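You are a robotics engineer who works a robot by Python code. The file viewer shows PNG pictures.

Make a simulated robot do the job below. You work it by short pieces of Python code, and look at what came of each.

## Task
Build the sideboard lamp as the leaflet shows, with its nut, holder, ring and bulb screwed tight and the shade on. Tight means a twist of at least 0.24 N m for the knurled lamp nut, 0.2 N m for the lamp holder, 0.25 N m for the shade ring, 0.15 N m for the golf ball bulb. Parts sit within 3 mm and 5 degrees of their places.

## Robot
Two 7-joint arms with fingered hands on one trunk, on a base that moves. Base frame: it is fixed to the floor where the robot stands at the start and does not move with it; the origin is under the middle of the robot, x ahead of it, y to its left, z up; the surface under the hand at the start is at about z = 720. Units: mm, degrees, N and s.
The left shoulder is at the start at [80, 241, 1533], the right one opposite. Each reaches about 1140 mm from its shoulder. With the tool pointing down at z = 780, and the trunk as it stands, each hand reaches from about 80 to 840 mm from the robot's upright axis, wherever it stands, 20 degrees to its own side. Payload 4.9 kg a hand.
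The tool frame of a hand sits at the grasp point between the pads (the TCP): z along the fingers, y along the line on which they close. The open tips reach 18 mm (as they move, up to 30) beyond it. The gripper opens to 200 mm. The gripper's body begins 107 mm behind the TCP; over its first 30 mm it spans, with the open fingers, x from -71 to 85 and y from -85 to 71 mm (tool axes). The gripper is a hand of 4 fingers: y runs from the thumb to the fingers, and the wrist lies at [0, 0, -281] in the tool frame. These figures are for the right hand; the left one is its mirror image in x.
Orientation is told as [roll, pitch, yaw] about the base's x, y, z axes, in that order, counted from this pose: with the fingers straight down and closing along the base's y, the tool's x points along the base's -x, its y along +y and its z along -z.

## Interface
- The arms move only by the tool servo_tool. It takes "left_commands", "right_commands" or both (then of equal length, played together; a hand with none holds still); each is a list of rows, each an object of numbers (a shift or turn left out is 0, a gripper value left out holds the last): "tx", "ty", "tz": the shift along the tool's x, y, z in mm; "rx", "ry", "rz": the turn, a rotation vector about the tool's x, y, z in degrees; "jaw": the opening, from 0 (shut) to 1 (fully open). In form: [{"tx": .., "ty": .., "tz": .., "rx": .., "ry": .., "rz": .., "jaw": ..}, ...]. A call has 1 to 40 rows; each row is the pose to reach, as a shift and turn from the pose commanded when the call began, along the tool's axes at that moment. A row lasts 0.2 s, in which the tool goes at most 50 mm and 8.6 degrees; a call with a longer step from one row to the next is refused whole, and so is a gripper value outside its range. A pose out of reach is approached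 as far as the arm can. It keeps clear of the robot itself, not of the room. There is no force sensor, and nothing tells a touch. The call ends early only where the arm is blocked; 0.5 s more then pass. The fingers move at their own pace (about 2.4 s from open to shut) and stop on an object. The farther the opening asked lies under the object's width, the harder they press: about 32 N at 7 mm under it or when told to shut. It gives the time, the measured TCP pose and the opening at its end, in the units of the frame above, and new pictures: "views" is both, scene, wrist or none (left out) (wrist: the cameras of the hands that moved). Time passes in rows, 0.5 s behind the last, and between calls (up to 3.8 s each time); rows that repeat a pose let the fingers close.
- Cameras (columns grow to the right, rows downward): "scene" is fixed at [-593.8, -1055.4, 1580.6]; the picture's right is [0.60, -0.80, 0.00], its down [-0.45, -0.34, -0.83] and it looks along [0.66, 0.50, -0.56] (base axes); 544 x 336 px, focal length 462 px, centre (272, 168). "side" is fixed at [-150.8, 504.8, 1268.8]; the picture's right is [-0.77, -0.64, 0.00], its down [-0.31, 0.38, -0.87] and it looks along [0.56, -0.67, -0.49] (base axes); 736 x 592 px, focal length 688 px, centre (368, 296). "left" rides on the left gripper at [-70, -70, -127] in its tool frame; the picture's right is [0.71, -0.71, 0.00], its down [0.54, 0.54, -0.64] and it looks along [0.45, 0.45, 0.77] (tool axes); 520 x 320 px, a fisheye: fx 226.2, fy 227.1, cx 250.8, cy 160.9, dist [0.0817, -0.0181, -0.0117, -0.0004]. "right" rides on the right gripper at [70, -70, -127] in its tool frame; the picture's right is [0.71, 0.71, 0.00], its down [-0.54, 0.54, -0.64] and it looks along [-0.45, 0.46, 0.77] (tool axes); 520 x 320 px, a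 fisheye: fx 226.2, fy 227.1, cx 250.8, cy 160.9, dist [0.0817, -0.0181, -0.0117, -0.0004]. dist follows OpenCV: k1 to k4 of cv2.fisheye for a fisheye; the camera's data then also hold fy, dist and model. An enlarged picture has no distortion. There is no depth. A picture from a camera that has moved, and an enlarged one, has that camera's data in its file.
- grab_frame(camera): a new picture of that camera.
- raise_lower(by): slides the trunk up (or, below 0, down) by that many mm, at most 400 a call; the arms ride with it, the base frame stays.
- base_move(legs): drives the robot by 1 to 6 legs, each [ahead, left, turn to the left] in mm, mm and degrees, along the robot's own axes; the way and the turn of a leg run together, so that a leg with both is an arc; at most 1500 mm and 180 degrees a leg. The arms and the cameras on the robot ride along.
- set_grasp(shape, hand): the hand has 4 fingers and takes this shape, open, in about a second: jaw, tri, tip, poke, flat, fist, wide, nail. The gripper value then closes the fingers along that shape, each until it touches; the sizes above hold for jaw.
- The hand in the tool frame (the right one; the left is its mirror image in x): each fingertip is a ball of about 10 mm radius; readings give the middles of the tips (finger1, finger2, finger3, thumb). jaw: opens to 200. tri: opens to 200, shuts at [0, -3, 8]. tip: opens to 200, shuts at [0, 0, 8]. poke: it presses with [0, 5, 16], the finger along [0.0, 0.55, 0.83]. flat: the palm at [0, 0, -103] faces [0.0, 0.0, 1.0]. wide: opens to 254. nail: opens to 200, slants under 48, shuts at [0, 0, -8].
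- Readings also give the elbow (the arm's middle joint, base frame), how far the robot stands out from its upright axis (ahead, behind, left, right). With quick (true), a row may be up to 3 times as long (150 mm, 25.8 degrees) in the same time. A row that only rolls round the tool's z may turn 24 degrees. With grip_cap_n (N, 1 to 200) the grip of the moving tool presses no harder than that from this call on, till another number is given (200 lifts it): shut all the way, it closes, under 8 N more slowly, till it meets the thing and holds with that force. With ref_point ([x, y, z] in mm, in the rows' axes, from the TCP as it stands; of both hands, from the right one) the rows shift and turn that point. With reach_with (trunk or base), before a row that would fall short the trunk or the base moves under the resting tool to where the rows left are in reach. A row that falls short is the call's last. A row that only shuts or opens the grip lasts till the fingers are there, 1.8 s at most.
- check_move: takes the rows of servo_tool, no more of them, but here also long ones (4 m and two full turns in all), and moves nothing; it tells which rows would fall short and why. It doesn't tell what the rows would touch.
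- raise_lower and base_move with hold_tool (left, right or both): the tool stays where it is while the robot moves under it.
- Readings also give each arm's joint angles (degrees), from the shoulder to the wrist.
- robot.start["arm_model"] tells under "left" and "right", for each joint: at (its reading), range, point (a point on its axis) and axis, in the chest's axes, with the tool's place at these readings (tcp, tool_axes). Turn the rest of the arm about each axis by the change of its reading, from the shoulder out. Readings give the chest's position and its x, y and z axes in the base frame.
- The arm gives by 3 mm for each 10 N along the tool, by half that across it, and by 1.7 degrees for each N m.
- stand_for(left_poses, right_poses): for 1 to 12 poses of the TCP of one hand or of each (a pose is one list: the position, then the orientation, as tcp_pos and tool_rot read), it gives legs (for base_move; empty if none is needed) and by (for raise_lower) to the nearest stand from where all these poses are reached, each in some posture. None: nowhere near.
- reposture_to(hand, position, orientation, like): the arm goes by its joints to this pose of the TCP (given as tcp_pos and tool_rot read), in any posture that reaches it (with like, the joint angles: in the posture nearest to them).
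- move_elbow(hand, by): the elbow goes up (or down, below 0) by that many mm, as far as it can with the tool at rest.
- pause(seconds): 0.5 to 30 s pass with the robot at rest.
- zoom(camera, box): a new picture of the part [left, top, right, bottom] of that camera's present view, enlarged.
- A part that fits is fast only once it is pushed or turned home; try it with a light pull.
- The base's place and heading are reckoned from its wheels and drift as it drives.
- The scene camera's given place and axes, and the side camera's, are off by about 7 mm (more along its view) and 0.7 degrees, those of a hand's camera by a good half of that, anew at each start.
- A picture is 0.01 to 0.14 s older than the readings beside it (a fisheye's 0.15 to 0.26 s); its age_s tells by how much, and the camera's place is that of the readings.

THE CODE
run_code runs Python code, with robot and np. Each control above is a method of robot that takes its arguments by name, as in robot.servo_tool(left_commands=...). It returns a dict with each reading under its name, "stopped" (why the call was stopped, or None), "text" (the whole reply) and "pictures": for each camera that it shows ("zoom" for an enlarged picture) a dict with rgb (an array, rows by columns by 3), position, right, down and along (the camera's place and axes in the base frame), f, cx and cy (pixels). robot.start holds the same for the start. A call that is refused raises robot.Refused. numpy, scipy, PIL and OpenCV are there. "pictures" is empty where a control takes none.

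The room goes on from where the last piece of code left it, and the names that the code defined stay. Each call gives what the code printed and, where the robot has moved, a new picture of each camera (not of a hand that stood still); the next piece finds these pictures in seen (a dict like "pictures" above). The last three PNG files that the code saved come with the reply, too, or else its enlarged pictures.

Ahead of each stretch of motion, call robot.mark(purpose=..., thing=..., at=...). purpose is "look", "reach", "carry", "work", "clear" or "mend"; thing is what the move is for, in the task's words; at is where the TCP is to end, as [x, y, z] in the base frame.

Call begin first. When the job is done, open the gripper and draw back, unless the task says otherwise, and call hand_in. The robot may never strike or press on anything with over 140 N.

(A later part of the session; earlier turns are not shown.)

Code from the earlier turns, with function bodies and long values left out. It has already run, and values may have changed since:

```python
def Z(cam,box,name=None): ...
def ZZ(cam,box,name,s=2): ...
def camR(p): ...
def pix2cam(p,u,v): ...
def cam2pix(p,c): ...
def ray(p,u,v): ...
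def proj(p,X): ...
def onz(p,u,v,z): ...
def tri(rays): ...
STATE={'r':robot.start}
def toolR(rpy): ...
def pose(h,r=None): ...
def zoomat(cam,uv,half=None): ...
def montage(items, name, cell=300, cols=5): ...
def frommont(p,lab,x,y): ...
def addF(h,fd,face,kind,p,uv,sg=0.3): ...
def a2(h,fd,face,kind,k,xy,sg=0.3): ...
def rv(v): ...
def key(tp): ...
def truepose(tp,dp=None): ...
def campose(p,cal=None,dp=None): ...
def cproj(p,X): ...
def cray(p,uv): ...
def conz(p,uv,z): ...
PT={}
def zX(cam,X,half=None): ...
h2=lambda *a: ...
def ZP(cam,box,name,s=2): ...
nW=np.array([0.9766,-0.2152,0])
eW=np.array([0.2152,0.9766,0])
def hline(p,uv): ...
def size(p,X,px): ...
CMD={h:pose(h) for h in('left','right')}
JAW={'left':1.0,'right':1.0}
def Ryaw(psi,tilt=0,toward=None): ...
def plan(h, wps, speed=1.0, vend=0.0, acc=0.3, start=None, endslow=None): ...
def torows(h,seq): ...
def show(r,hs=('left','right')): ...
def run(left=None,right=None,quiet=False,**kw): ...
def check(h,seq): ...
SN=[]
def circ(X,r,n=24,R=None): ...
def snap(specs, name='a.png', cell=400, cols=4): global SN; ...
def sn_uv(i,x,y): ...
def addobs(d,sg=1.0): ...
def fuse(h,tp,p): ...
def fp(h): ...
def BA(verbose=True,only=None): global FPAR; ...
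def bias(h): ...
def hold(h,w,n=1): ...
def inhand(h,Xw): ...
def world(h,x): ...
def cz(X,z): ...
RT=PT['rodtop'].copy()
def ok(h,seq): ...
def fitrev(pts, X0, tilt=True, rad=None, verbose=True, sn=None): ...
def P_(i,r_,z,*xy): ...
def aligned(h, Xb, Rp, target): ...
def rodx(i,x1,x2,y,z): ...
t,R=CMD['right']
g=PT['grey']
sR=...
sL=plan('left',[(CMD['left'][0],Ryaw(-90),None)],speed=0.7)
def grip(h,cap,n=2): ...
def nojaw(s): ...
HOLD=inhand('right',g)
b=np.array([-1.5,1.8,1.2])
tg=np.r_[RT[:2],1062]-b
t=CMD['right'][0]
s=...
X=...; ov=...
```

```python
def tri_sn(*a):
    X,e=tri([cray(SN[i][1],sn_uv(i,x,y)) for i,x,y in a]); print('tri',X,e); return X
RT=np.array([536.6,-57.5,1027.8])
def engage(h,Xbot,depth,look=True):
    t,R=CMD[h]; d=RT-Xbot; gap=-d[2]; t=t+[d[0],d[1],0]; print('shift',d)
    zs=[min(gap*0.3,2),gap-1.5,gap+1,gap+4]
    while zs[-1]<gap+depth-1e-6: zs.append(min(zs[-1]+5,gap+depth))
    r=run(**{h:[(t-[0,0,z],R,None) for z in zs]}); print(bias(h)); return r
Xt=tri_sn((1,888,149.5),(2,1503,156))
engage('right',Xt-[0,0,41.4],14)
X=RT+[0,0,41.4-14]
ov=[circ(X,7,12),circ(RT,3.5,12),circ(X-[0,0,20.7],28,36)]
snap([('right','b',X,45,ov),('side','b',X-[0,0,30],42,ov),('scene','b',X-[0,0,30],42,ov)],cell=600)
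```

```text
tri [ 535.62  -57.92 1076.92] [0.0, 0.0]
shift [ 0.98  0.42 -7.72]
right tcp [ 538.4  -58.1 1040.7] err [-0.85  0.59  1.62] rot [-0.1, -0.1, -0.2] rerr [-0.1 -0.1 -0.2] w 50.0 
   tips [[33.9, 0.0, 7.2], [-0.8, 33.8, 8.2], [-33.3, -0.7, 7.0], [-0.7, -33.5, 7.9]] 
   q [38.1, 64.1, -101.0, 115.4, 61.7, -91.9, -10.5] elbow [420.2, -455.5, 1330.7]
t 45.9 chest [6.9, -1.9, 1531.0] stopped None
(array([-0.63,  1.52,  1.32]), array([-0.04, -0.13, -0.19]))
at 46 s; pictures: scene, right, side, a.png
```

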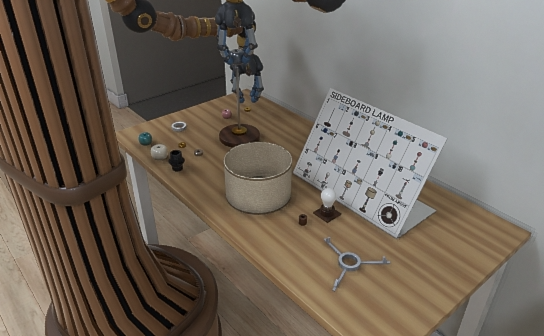

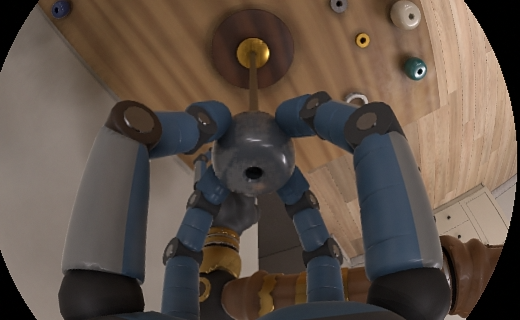

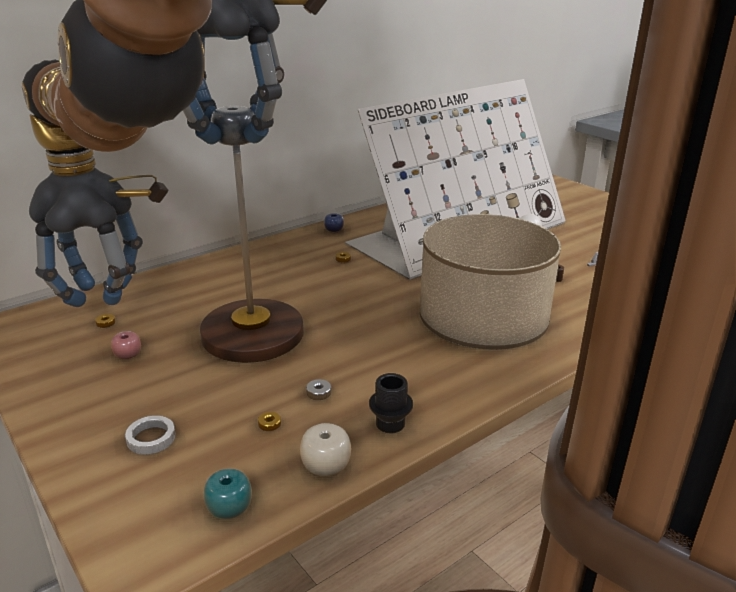

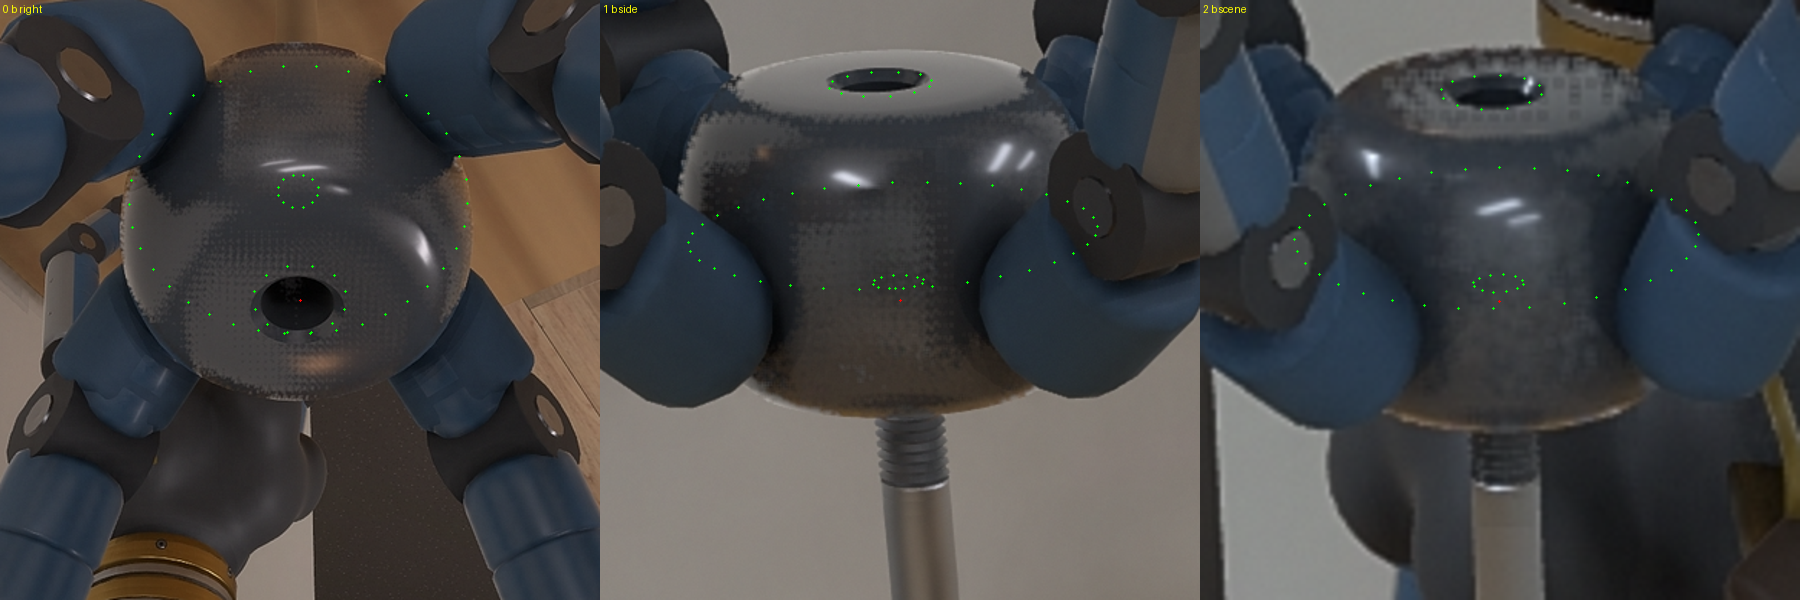

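```python
def lower(h,z,speed=0.45):
    t=CMD[h][0]; return nojaw(plan(h,[(np.r_[t[:2],z],None,None)],speed=speed,acc=0.15))
robot.mark(purpose='carry',thing='grey bead',at=[537,-57,937])
r=run(right=lower('right',936)); print(bias('right'))
snap([('side','b',RT-[0,0,50],70,[circ(RT,3.5,12)]),('scene','b',RT-[0,0,50],70,[circ(RT,3.5,12)])],cell=600)
```

```text
right tcp [538.7 -58.  934.5] err [-0.55  0.69 -1.5 ] rot [0.0, -0.1, -0.2] rerr [-0.  -0.1 -0.2] w 49.9 
   tips [[33.9, 0.0, 7.2], [-0.8, 33.8, 8.2], [-33.3, -0.7, 7.0], [-0.7, -33.5, 7.9]] 
   q [38.5, 58.4, -108.4, 106.7, 54.0, -83.8, -14.3] elbow [399.0, -443.8, 1287.1]
t 48.0 chest [7.4, -0.4, 1531.0] stopped None
(array([-0.53,  1.45, -0.05]), array([-0.03, -0.1 , -0.25]))
at 48 s; pictures: scene, right, side, a.png
```

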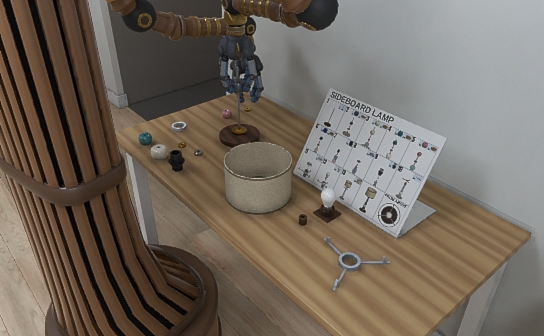

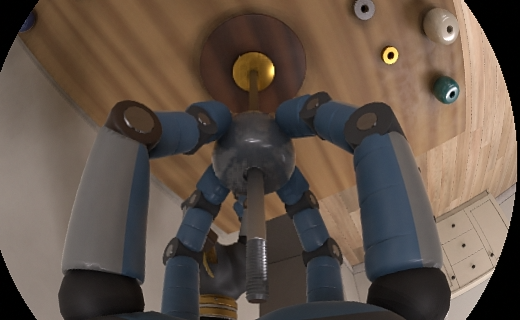

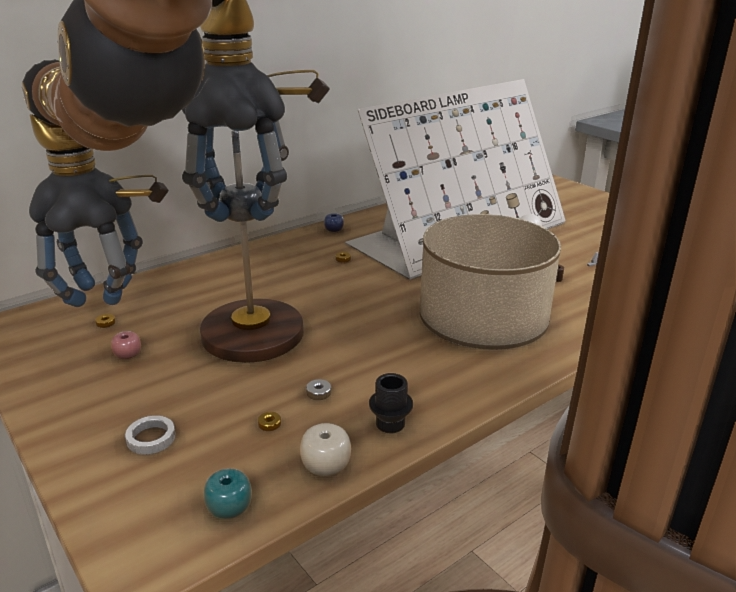

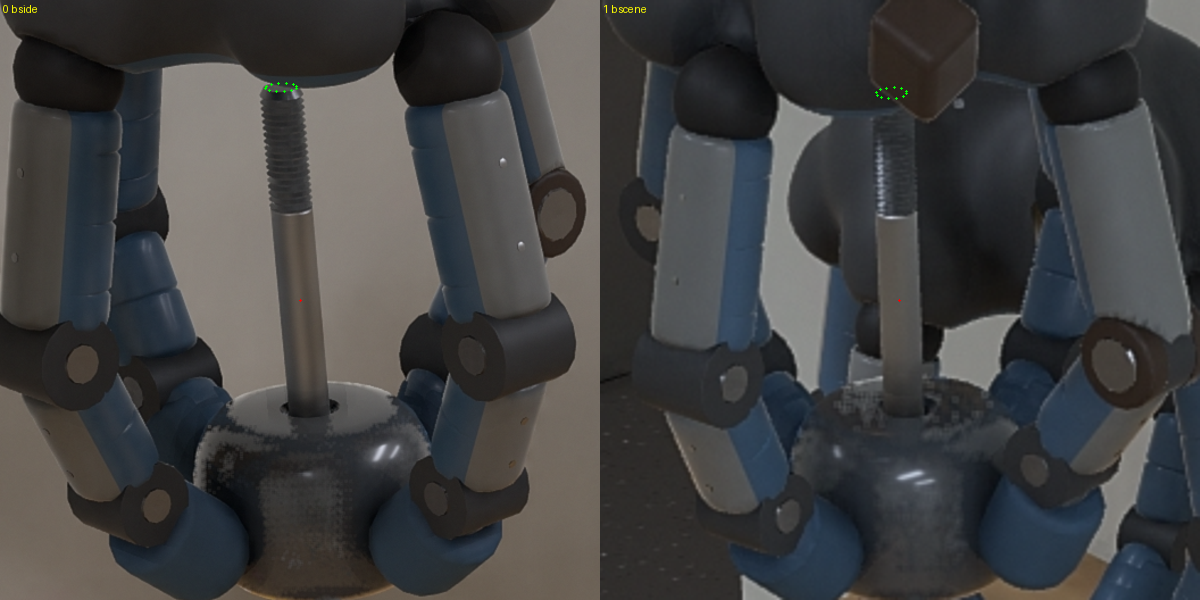

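```python
def NE(n,e,z): return nW*n+eW*e+np.array([0,0,z])
def toNE(X): return np.array([X@nW,X@eW,X[2]])
def handpts(h,w):
    out=[] # point, radius
    rt=w/2+10; rm=min(71.7+(w-47)*0.17,93); rd=rt+21-(w-47)*0.16
    for a in ((1,0),(-1,0),(0,1),(0,-1)):
        ch=[(rt,8),(rd,-10),(rm,-48),(56,-113)]
        for (r1,z1),(r2,z2) in zip(ch,ch[1:]):
            for s in np.linspace(0,1,5): r_=r1+(r2-r1)*s; out.append([a[0]*r_,a[1]*r_,z1+(z2-z1)*s,14 if z1<0 or s>0 else 11])
    for z in (-118,-135,-150):
        for a in np.linspace(0,2*np.pi,16,endpoint=False): out.append([54*np.cos(a),54*np.sin(a),z,15])
    out+=[[0,0,-165,52],[0,0,-195,40],[0,0,-220,38],[0,0,-245,38],[0,0,-281,46]]
    sx=1 if h=='right' else -1
    out+=[[72*sx,-72,-130,17],[55*sx,-55,-140,14]]
    return np.array(out,float)
LTL,LTR,LBL=np.array([605.85,-383.72,986.5]),np.array([517.74,-796.25,985.]),np.array([463.2,-353.9,721.])
def dplate(P,o,u,v):
    lu,lv=np.linalg.norm(u),np.linalg.norm(v); a=np.clip((P-o)@u/lu**2,0,1); b=np.clip((P-o)@v/lv**2,0,1)
    return np.linalg.norm(P-o-np.outer(a,u)-np.outer(b,v),axis=1)
def dcyl(P,c,r_,z0,z1):
    dr=np.maximum(np.linalg.norm(P[:,:2]-np.array(c)[:2],axis=1)-r_,0); dz=np.maximum(np.maximum(P[:,2]-z1,z0-P[:,2]),0); return np.hypot(dr,dz)
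OBST={'leaf':lambda P:dplate(P,LTL,LTR-LTL,LBL-LTL)-4,'wall':lambda P:857-P@nW,'rod':lambda P:dcyl(P,RT,5,720,1028),'base':lambda P:dcyl(P,RT,76,720,747),
'shade':lambda P:dcyl(P,[303,-334],102,720,847),'strut':lambda P:dplate(P,NE(712,-330,721),-eW*250,NE(640,-330,920)-NE(712,-330,721))-3}
def clear(h,seq,skip=()):
    out={}; w=JAW[h]*200
    for i,(t,R,j) in enumerate(seq):
        w=w if j is None else max(j*200,20)
        H=handpts(h,w); P=t+H[:,:3]@R.T
        for k,f in OBST.items():
            if k in skip: continue
            d=f(P)-H[:,3]; m=d.argmin()
            if k not in out or d[m]<out[k][0]: out[k]=(round(float(d[m]),1),i,H[m,:3].round(0).tolist())
    print({k:v for k,v in out.items() if v[0]<40})
spC=PT['spC']; print(toNE(spC))
RC=Ryaw(-57.4,6,eW); t=CMD['right'][0]
hv=np.r_[spC[:2],790]+eW*22
JAW['right']=66/200
sR=plan('right',[(np.r_[t[:2],1065],None,66,22),(np.r_[spC[:2],1055]+eW*95,Ryaw(-35),44,60),(np.r_[spC[:2],860]+eW*50,RC,44,50),(hv,None,44)],speed=0.9)
clear('right',sR); print(len(sR))
clear('right',[(np.r_[spC[:2],741],RC,0.2)])
if ok('right',sR):
    robot.mark(purpose='clear',thing='grey bead',at=[537,-57,1065])
    r=run(right=hold('right',66),quiet=True)
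    robot.mark(purpose='reach',thing='brass spacer',at=hv.round(1).tolist())
    r=run(right=sR); print(bias('right'))
    X=np.r_[RT[:2],746.2+12.8+41.4]
    snap([('right','spC',spC,25,[circ(spC,6.5)]),('side','spC',spC,25,[circ(spC,6.5,12)]),('side','on',X-[0,0,25],55,[circ(X,7,12)]),('left','spA',PT['spA'],25,[circ(PT['spA'],6.5)]),('left','pink',PT['pink'],25,[circ(PT['pink'],7)]),('side','rodtop',RT,15,[circ(RT,3.5,12)])],cell=450,cols=3)
```

```text
[ 664.87 -199.86  729.22]
{'leaf': (9.8, 17, [0.0, -71.0, -48.0]), 'rod': (22.4, 4, [0.0, 42.0, 8.0])}
18
{'leaf': (1.7, 0, [-21.0, -50.0, -150.0])}
right tcp [ 610.8 -314.6  790.2] err [-0.21  2.16  0.2 ] rot [-4.1, -4.2, -57.1] rerr [ 0.11 -0.11  0.15] w 44.6 
   tips [[31.2, 0.3, 8.2], [0.3, 31.5, 7.9], [-30.9, 0.0, 7.7], [0.2, -32.3, 8.0]] 
   q [57.0, 49.6, -108.3, 81.8, 45.8, -75.2, 7.1] elbow [293.6, -499.0, 1233.2]
t 53.3 chest [6.1, -2.1, 1533.8] stopped None
(array([-0.31,  2.47,  0.06]), array([ 0.09, -0.17,  0.16]))
at 53 s; pictures: scene, right, side, a.png
```

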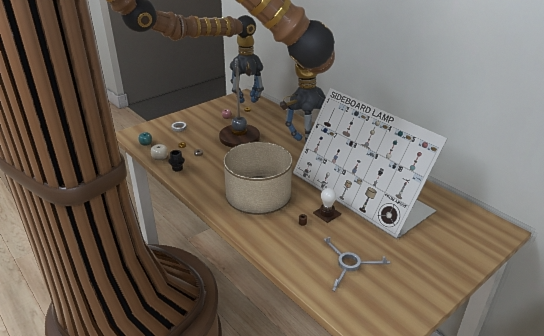

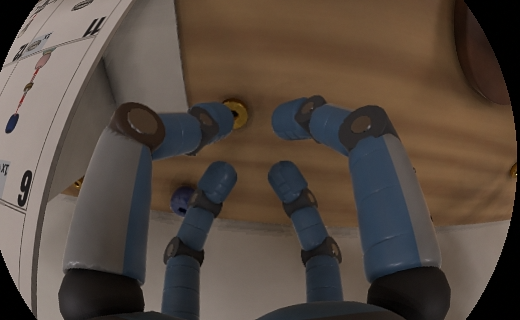

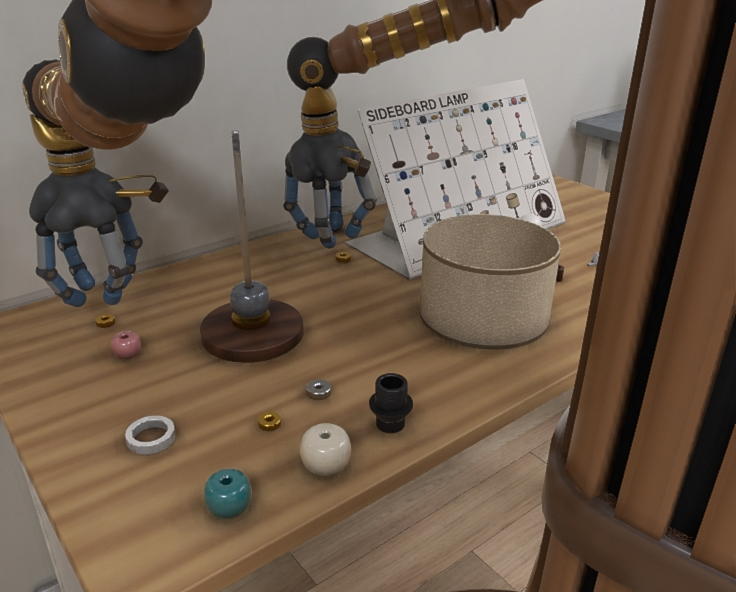

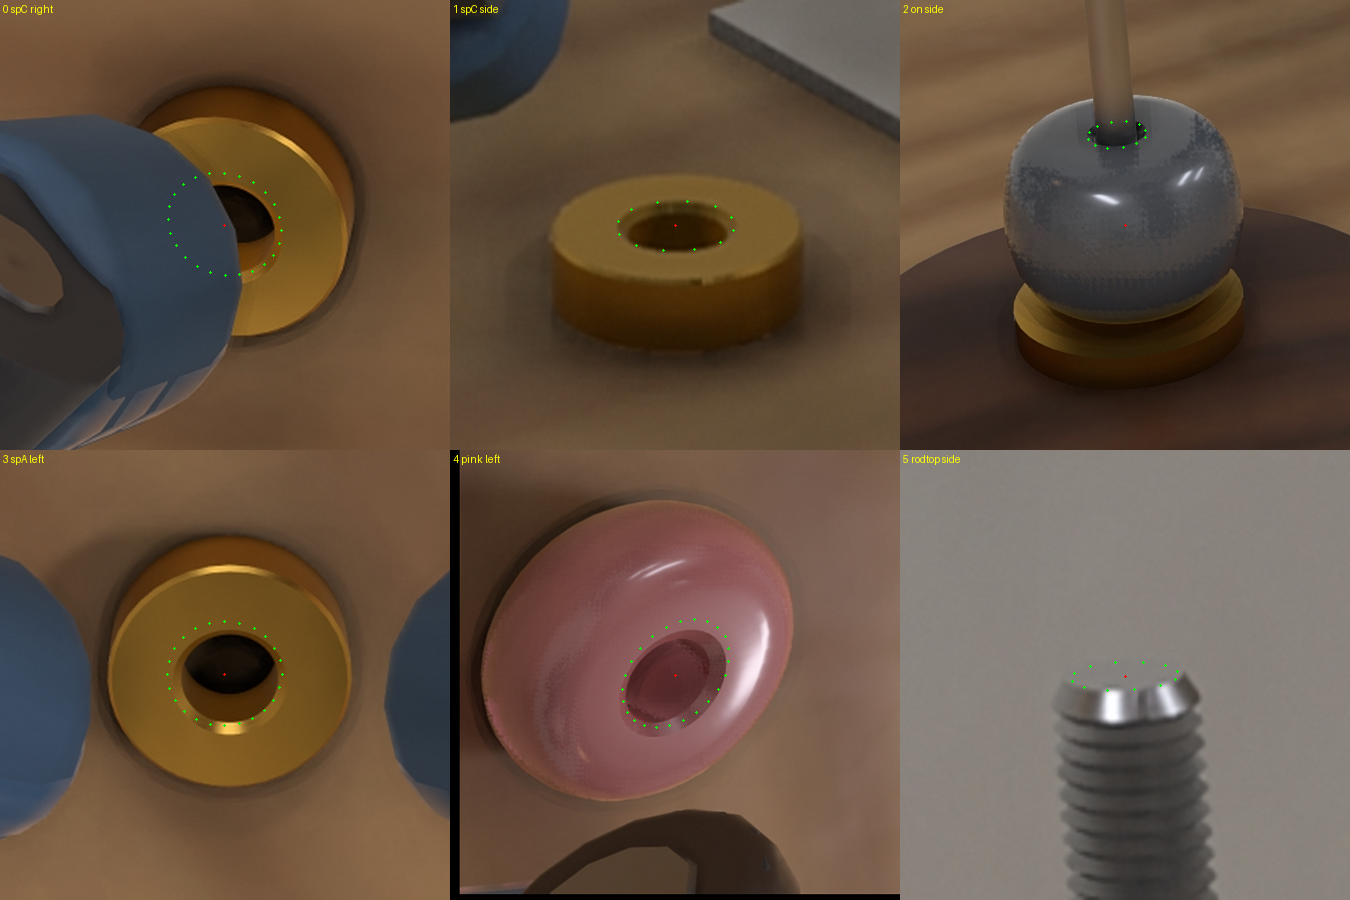

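```python
addobs({0:(224,234),1:(676,227),3:(230.5,684),4:(674,683)})
BA(only=['spA','spC','pink','rodtop']); print(bias('left'),bias('right'))
RT=np.array([536.6,-57.5,1027.8])
b=bias('left')[0]; tg=np.r_[PT['spA'][:2],739.3]-b
robot.mark(purpose='reach',thing='brass spacer',at=tg.round(1).tolist())
r=run(left=plan('left',[(tg,None,40)],speed=0.4)); print(bias('left'))
X=PT['spA']
snap([('left','sp',X,35,[circ(X,6.5)]),('side','sp',X,45,[circ(X,6.5,12)])],cell=600)
```

```text
rms 0.5624412004694417
scene [ 0.84 -4.58  0.25  0.65 -0.04 -0.35]
side [-4.52  0.47 -0.52  0.33 -0.27 -0.5 ]
left [ 1.84  3.74  3.99 -0.23  0.12  0.32]
right [-1.59 -0.21  9.03 -0.05 -0.    0.06]
pink [633.42  93.55 749.6 ] [0.31 0.37 0.61]
rodtop [ 536.83  -57.17 1027.78] [0.38 0.37 0.57]
spA [733.16  67.05 729.01] [0.3  0.34 0.59]
spC [ 606.99 -338.7   728.95] [0.5  0.5  0.62]
(array([0.05, 1.45, 2.44]), array([-0.02,  0.22,  0.09])) (array([-0.62,  2.47, -0.09]), array([ 0.09, -0.16,  0.15]))
left tcp [732.3  65.2 740.5] err [-0.81 -0.4   3.64] rot [-0.2, 0.0, -89.9] rerr [-0.   0.2  0.1] w 40.7 
   tips [[-28.4, -0.1, 8.1], [0.0, 29.4, 7.9], [30.3, 0.8, 8.3], [0.2, -29.2, 7.6]] 
   q [-10.6, 35.9, -11.8, 35.7, 7.4, -71.1, 17.9] elbow [370.7, 178.5, 1196.4]
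t 54.6 chest [5.9, -2.2, 1533.8] stopped None
(array([0.83, 0.49, 3.32]), array([-0.02,  0.18,  0.1 ]))
at 55 s; pictures: scene, left, side, a.png
```

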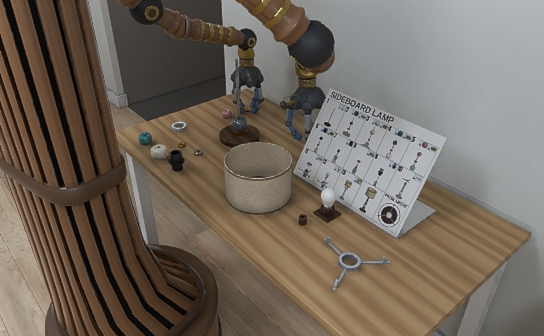

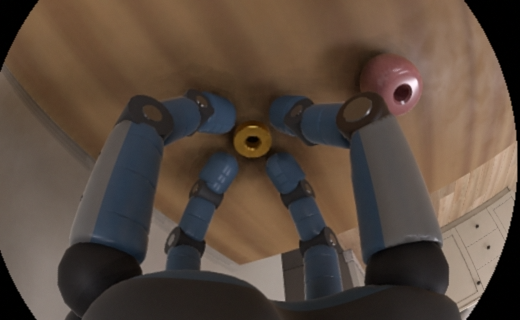

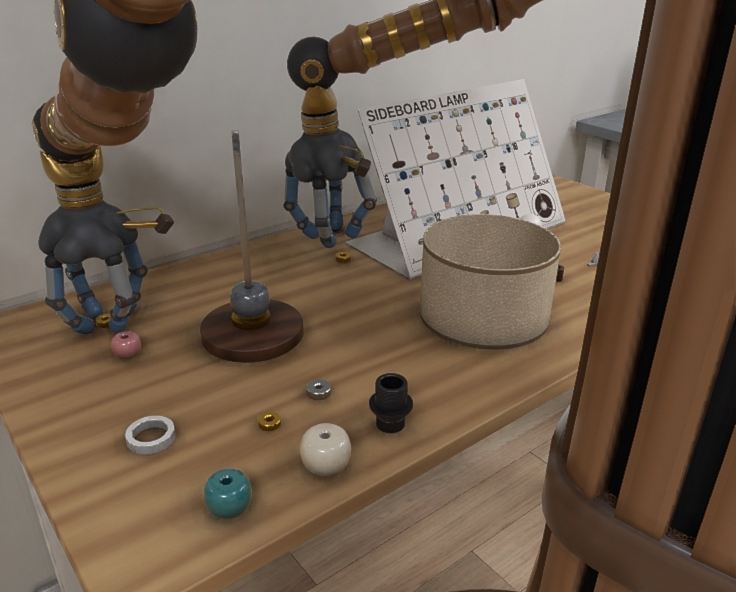

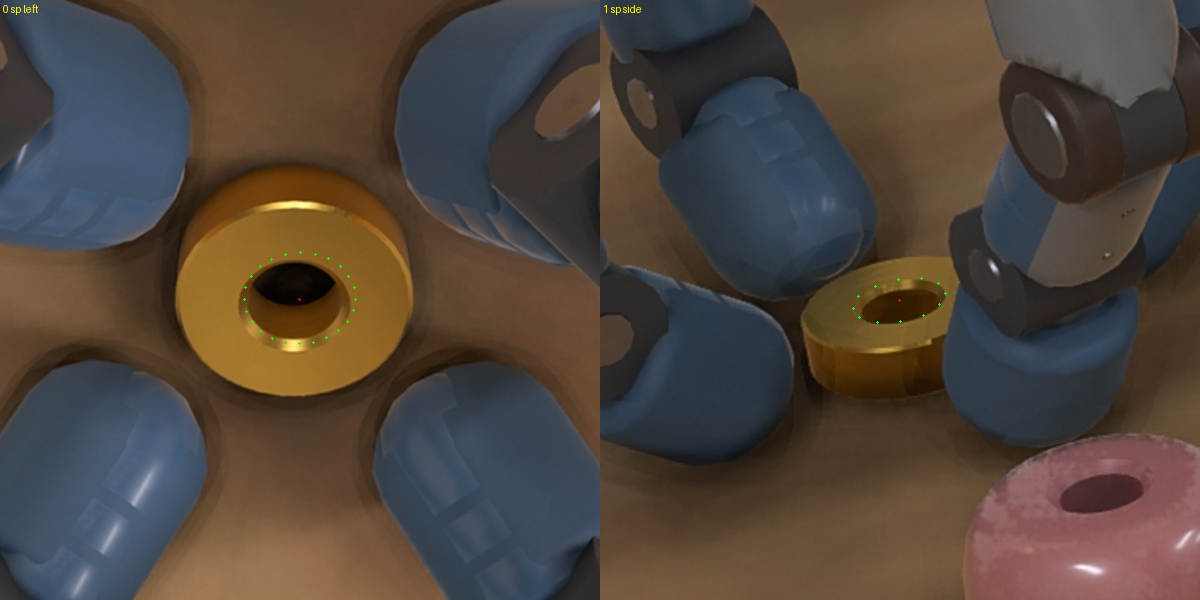

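```python
t,R=CMD['left']
grip('left',8,3)
robot.mark(purpose='carry',thing='brass spacer',at=[537,-57,1055])
r=run(left=[(t+[0,0,dz],R,None) for dz in (3,8,13,16,16,16)]); print(bias('left'))
X=world('left',[0,0,11])
snap([('left','sp',X,35,[circ(X,6.5)]),('side','sp',X,45,[circ(X,6.5,12)]),('scene','sp',X,45,[circ(X,6.5,12)])],cell=600)
```

```text
grip w 20.7 [[-20.0, -0.6, 8.9], [-0.2, 22.3, 8.3], [21.4, 0.1, 9.3], [-0.2, -21.6, 8.9]]
left tcp [733.2  67.7 753.2] err [0.09 2.1  0.34] rot [-0.2, 0.0, -89.9] rerr [-0.   0.2  0.1] w 8.8 
   tips [[-14.9, 0.3, 8.2], [0.3, 14.8, 7.9], [14.7, 0.5, 8.2], [0.7, -13.8, 7.7]] 
   q [-9.9, 34.3, -11.9, 40.8, 7.0, -74.6, 18.0] elbow [361.0, 181.4, 1188.5]
t 57.4 chest [6.7, -1.9, 1533.3] stopped None
(array([0.24, 1.93, 0.68]), array([-0.  ,  0.19,  0.14]))
at 58 s; pictures: scene, left, side, a.png
```

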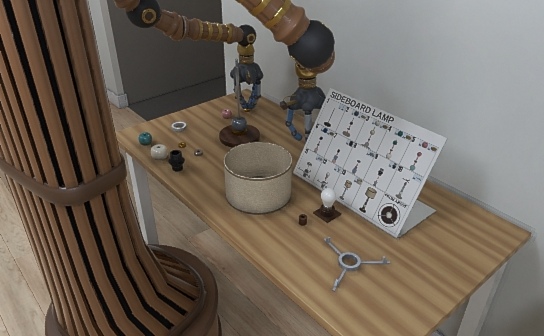

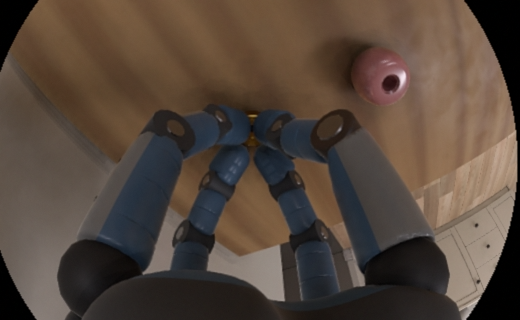

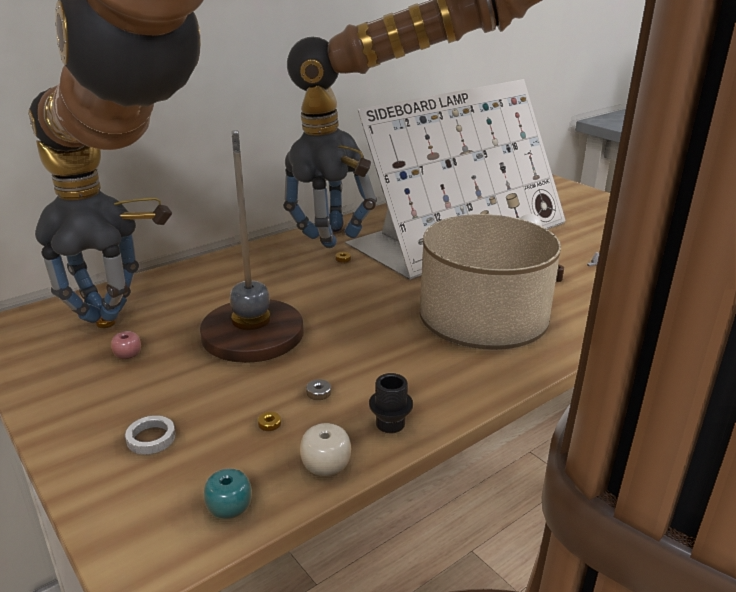

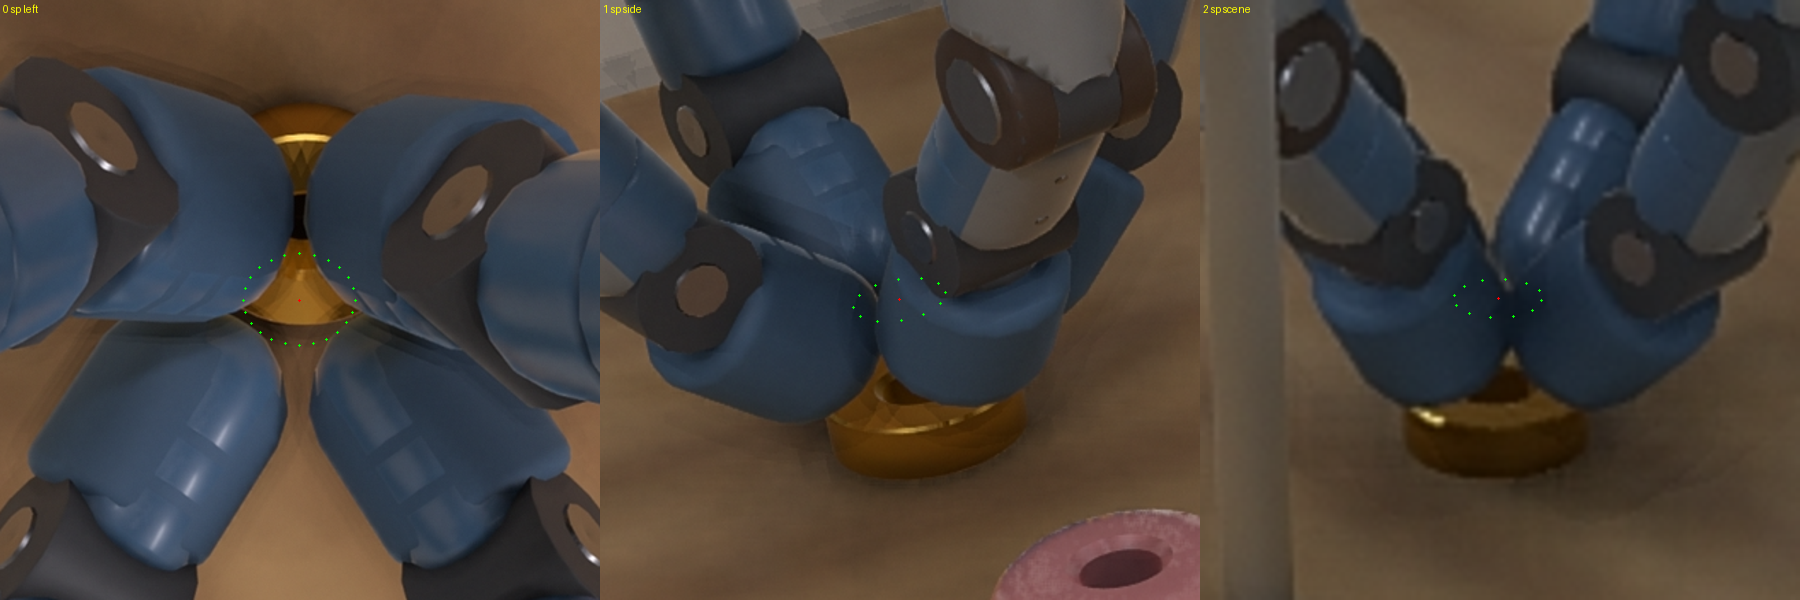

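```python
robot.mark(purpose='mend',thing='brass spacer',at=[733,67,786])
t,R=CMD['left']
r=run(left=plan('left',[(np.r_[t[:2],786],None,60)],speed=0.5),quiet=True)
def shape(h,s):
    r=robot.set_grasp(shape=s,hand=h); STATE['r']=r; JAW[h]=1.0; show(r,[h]); return r
shape('left','nail')
```

```text
left tcp [731.7  67.4 786.7] err [-1.41  1.8   0.7 ] rot [-0.2, 0.0, -89.9] rerr [-0.   0.2  0.1] w 193.0 
   tips [[-136.0, -0.3, -5.6], [0.4, 109.2, 9.3], [134.4, 0.0, -5.2], [-0.1, -109.4, 9.1]] 
   q [-9.0, 31.8, -11.9, 49.9, 6.4, -81.1, 18.3] elbow [347.0, 189.2, 1172.3]
t 59.7 chest [6.6, -1.9, 1533.3] stopped None
at 60 s; pictures: scene, left, side
```

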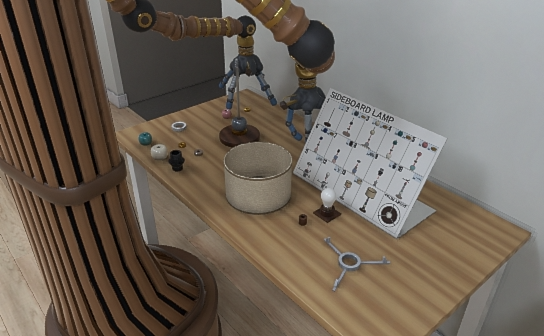

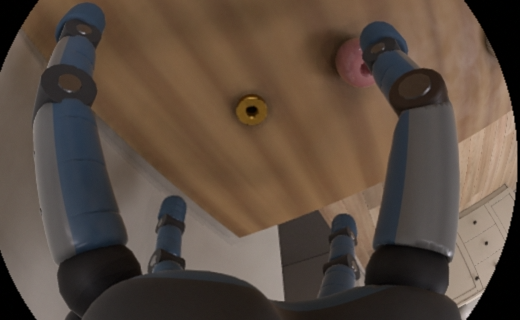

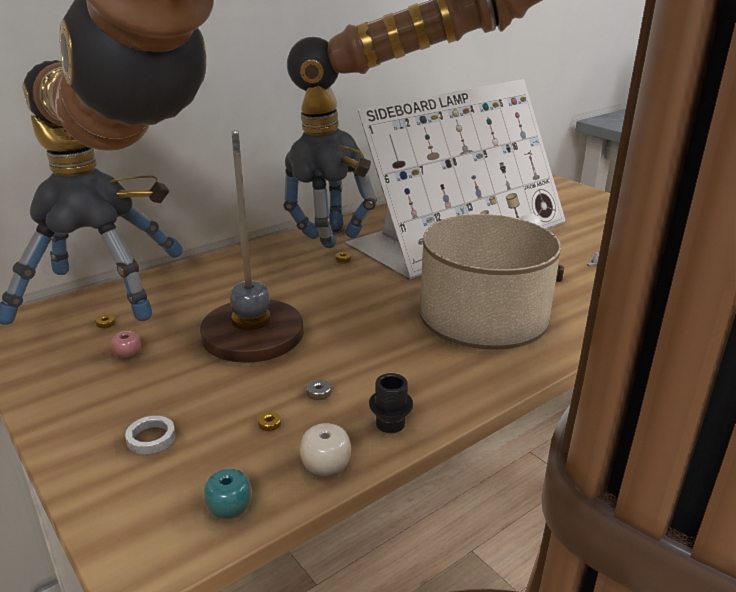

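```python
robot.mark(purpose='reach',thing='brass spacer',at=[733,67,752])
t,R=CMD['left']
s=[(t,R,38/200)]+[(np.r_[t[:2],z],R,38/200) for z in (783,777,769,761,755,752)]
r=run(left=s); print(bias('left'))
X=PT['spA']
snap([('left','sp',X,45,[circ(X,6.5)]),('side','sp',X+[0,0,20],70,[circ(X,6.5,12)]),('scene','sp',X+[0,0,20],70,[circ(X,6.5,12)])],cell=600)
```

```text
left tcp [732.6  65.8 754.4] err [-0.51  0.2   2.4 ] rot [-0.2, 0.0, -89.9] rerr [-0.   0.2  0.1] w 38.1 
   tips [[-145.4, 0.5, -12.2], [0.1, 29.2, -8.2], [143.8, 0.3, -10.7], [-0.1, -29.2, -8.3]] 
   q [-10.2, 34.4, -11.7, 40.6, 6.9, -74.5, 18.1] elbow [359.9, 182.5, 1187.6]
t 64.7 chest [6.6, -1.8, 1533.3] stopped None
(array([-0.2 ,  0.1 ,  2.09]), array([-0.03,  0.23,  0.06]))
at 65 s; pictures: scene, left, side, a.png
```

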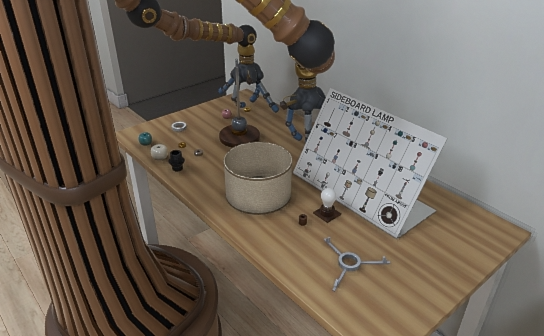

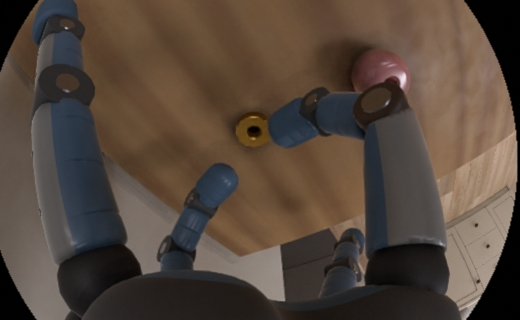

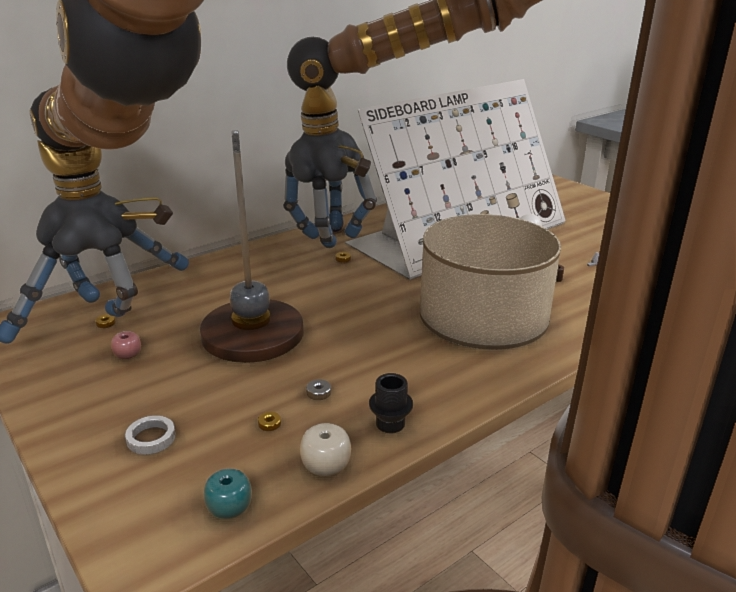

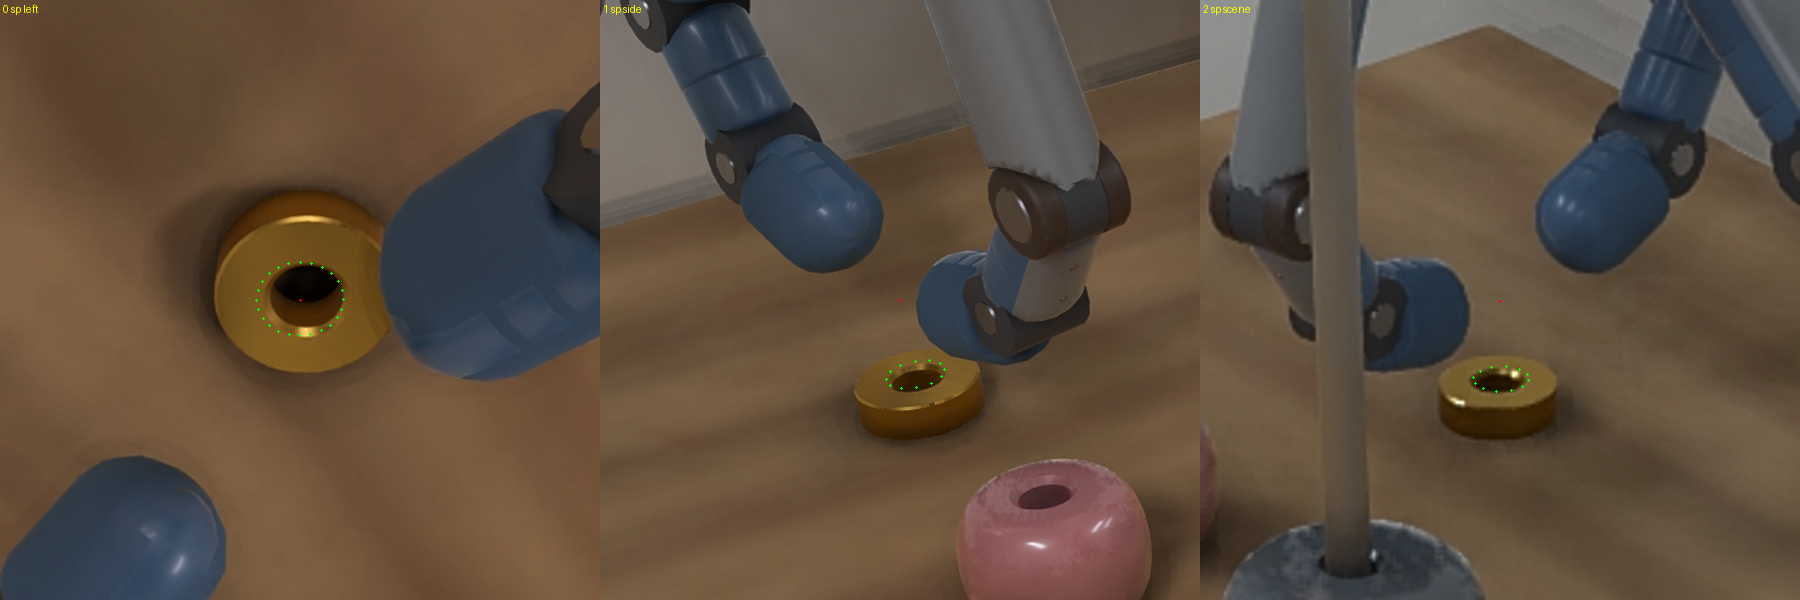

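```python
t,R=CMD['left']; t=np.r_[PT['spA'][:2]-[0.5,0.9],720.5]
r=run(left=plan('left',[(t,None,38)],speed=0.25)); print(bias('left'))
snap([('left','sp',X,40,[circ(X,6.5)]),('side','sp',X,50,[circ(X,6.5,12)]),('scene','sp',X,50,[circ(X,6.5,12)])],cell=600)
```

```text
left tcp [733.3  66.3 722.8] err [0.64 0.15 2.3 ] rot [-0.2, 0.0, -89.9] rerr [-0.   0.2  0.1] w 38.0 
   tips [[-145.4, 0.5, -12.2], [0.1, 29.2, -8.2], [143.8, 0.3, -10.7], [-0.1, -29.2, -8.3]] 
   q [-11.5, 38.4, -11.3, 28.4, 7.7, -66.5, 17.4] elbow [381.7, 171.5, 1207.3]
t 66.5 chest [6.8, -2.0, 1533.3] stopped None
(array([1.15, 0.54, 1.92]), array([-0.02,  0.2 ,  0.1 ]))
at 67 s; pictures: scene, left, side, a.png
```

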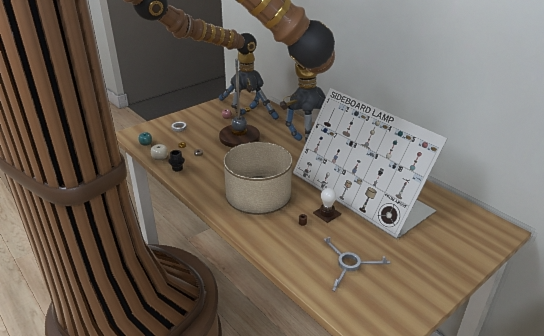

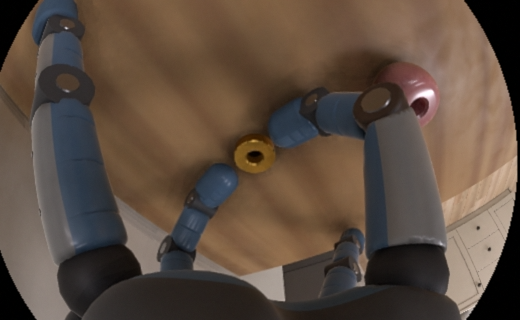

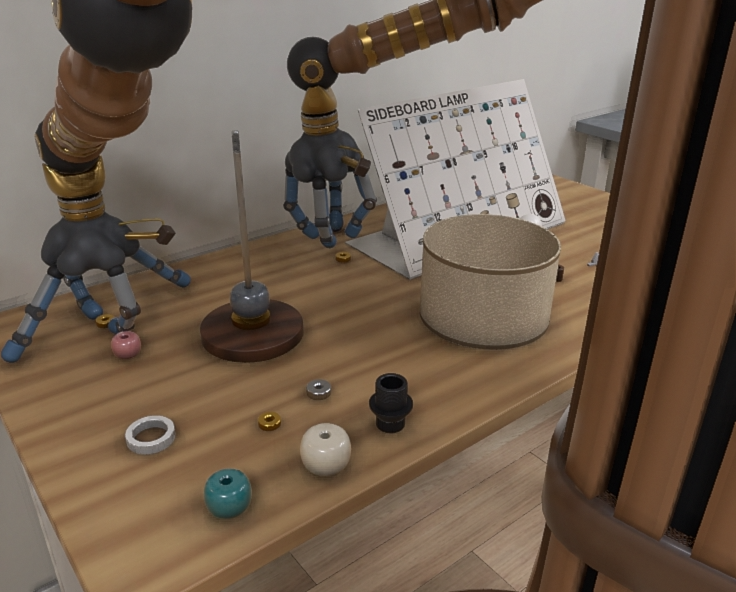

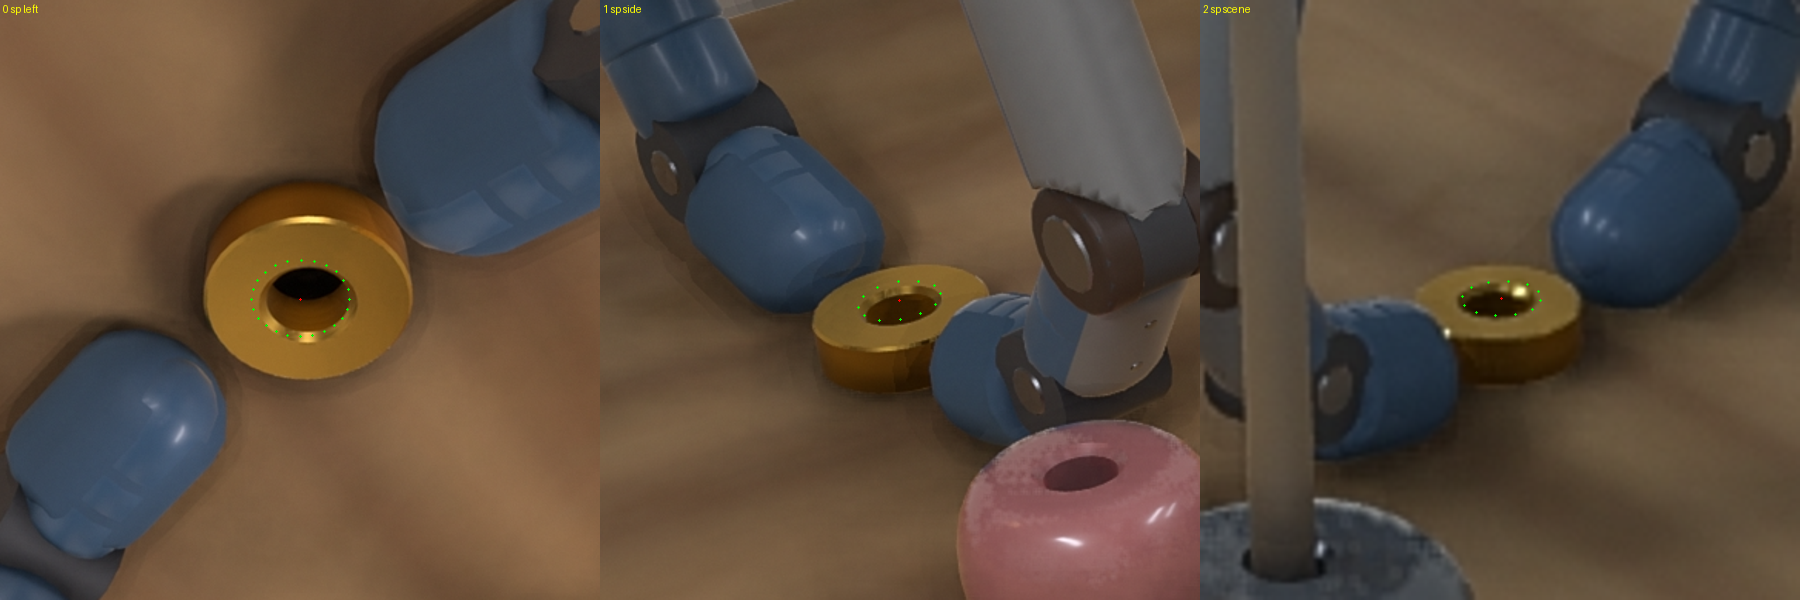

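```python
t,R=CMD['left']; t=t+[-0.8,0,-1.0]
r=run(left=[(t,R,38/200),(t,R,0),(t,R,0),(t,R,0)],grip_cap_n=5)
robot.mark(purpose='carry',thing='brass spacer',at=[537,-57,1040])
r=run(left=[(t+[0,0,dz],R,None) for dz in (4,11,19,24,24)]); print(bias('left'))
X=world('left',[0,0,-6])
snap([('left','sp',X,35,[circ(X,6.5)]),('side','sp',X,45,[circ(X,6.5,12)]),('scene','sp',X,45,[circ(X,6.5,12)])],cell=600)
```

```text
left tcp [733.   66.5 723.1] err [1.14 0.35 3.6 ] rot [-0.2, 0.0, -89.9] rerr [-0.   0.2  0.1] w 24.2 
   tips [[-138.1, 0.6, -6.3], [0.2, 21.6, -9.5], [137.0, -0.2, -5.5], [0.2, -20.3, -8.4]] 
   q [-11.5, 38.4, -11.3, 28.6, 7.6, -66.5, 17.5] elbow [381.7, 171.5, 1207.3]
t 68.0 chest [6.3, -2.0, 1533.4] stopped None
left tcp [731.1  67.2 745.7] err [-0.76  1.05  2.2 ] rot [0.1, -0.2, -89.9] rerr [-0.2 -0.1  0.1] w 23.9 
   tips [[-132.3, -0.3, -3.2], [0.2, 21.6, -9.5], [130.3, 0.1, -0.2], [0.2, -20.3, -8.4]] 
   q [-10.1, 34.1, -11.5, 39.8, 6.9, -73.1, 17.8] elbow [359.5, 181.1, 1185.2]
t 69.3 chest [6.8, -2.0, 1533.3] stopped None
(array([-0.12,  0.88,  2.4 ]), array([-0.2 , -0.12,  0.07]))
at 69 s; pictures: scene, left, side, a.png
```

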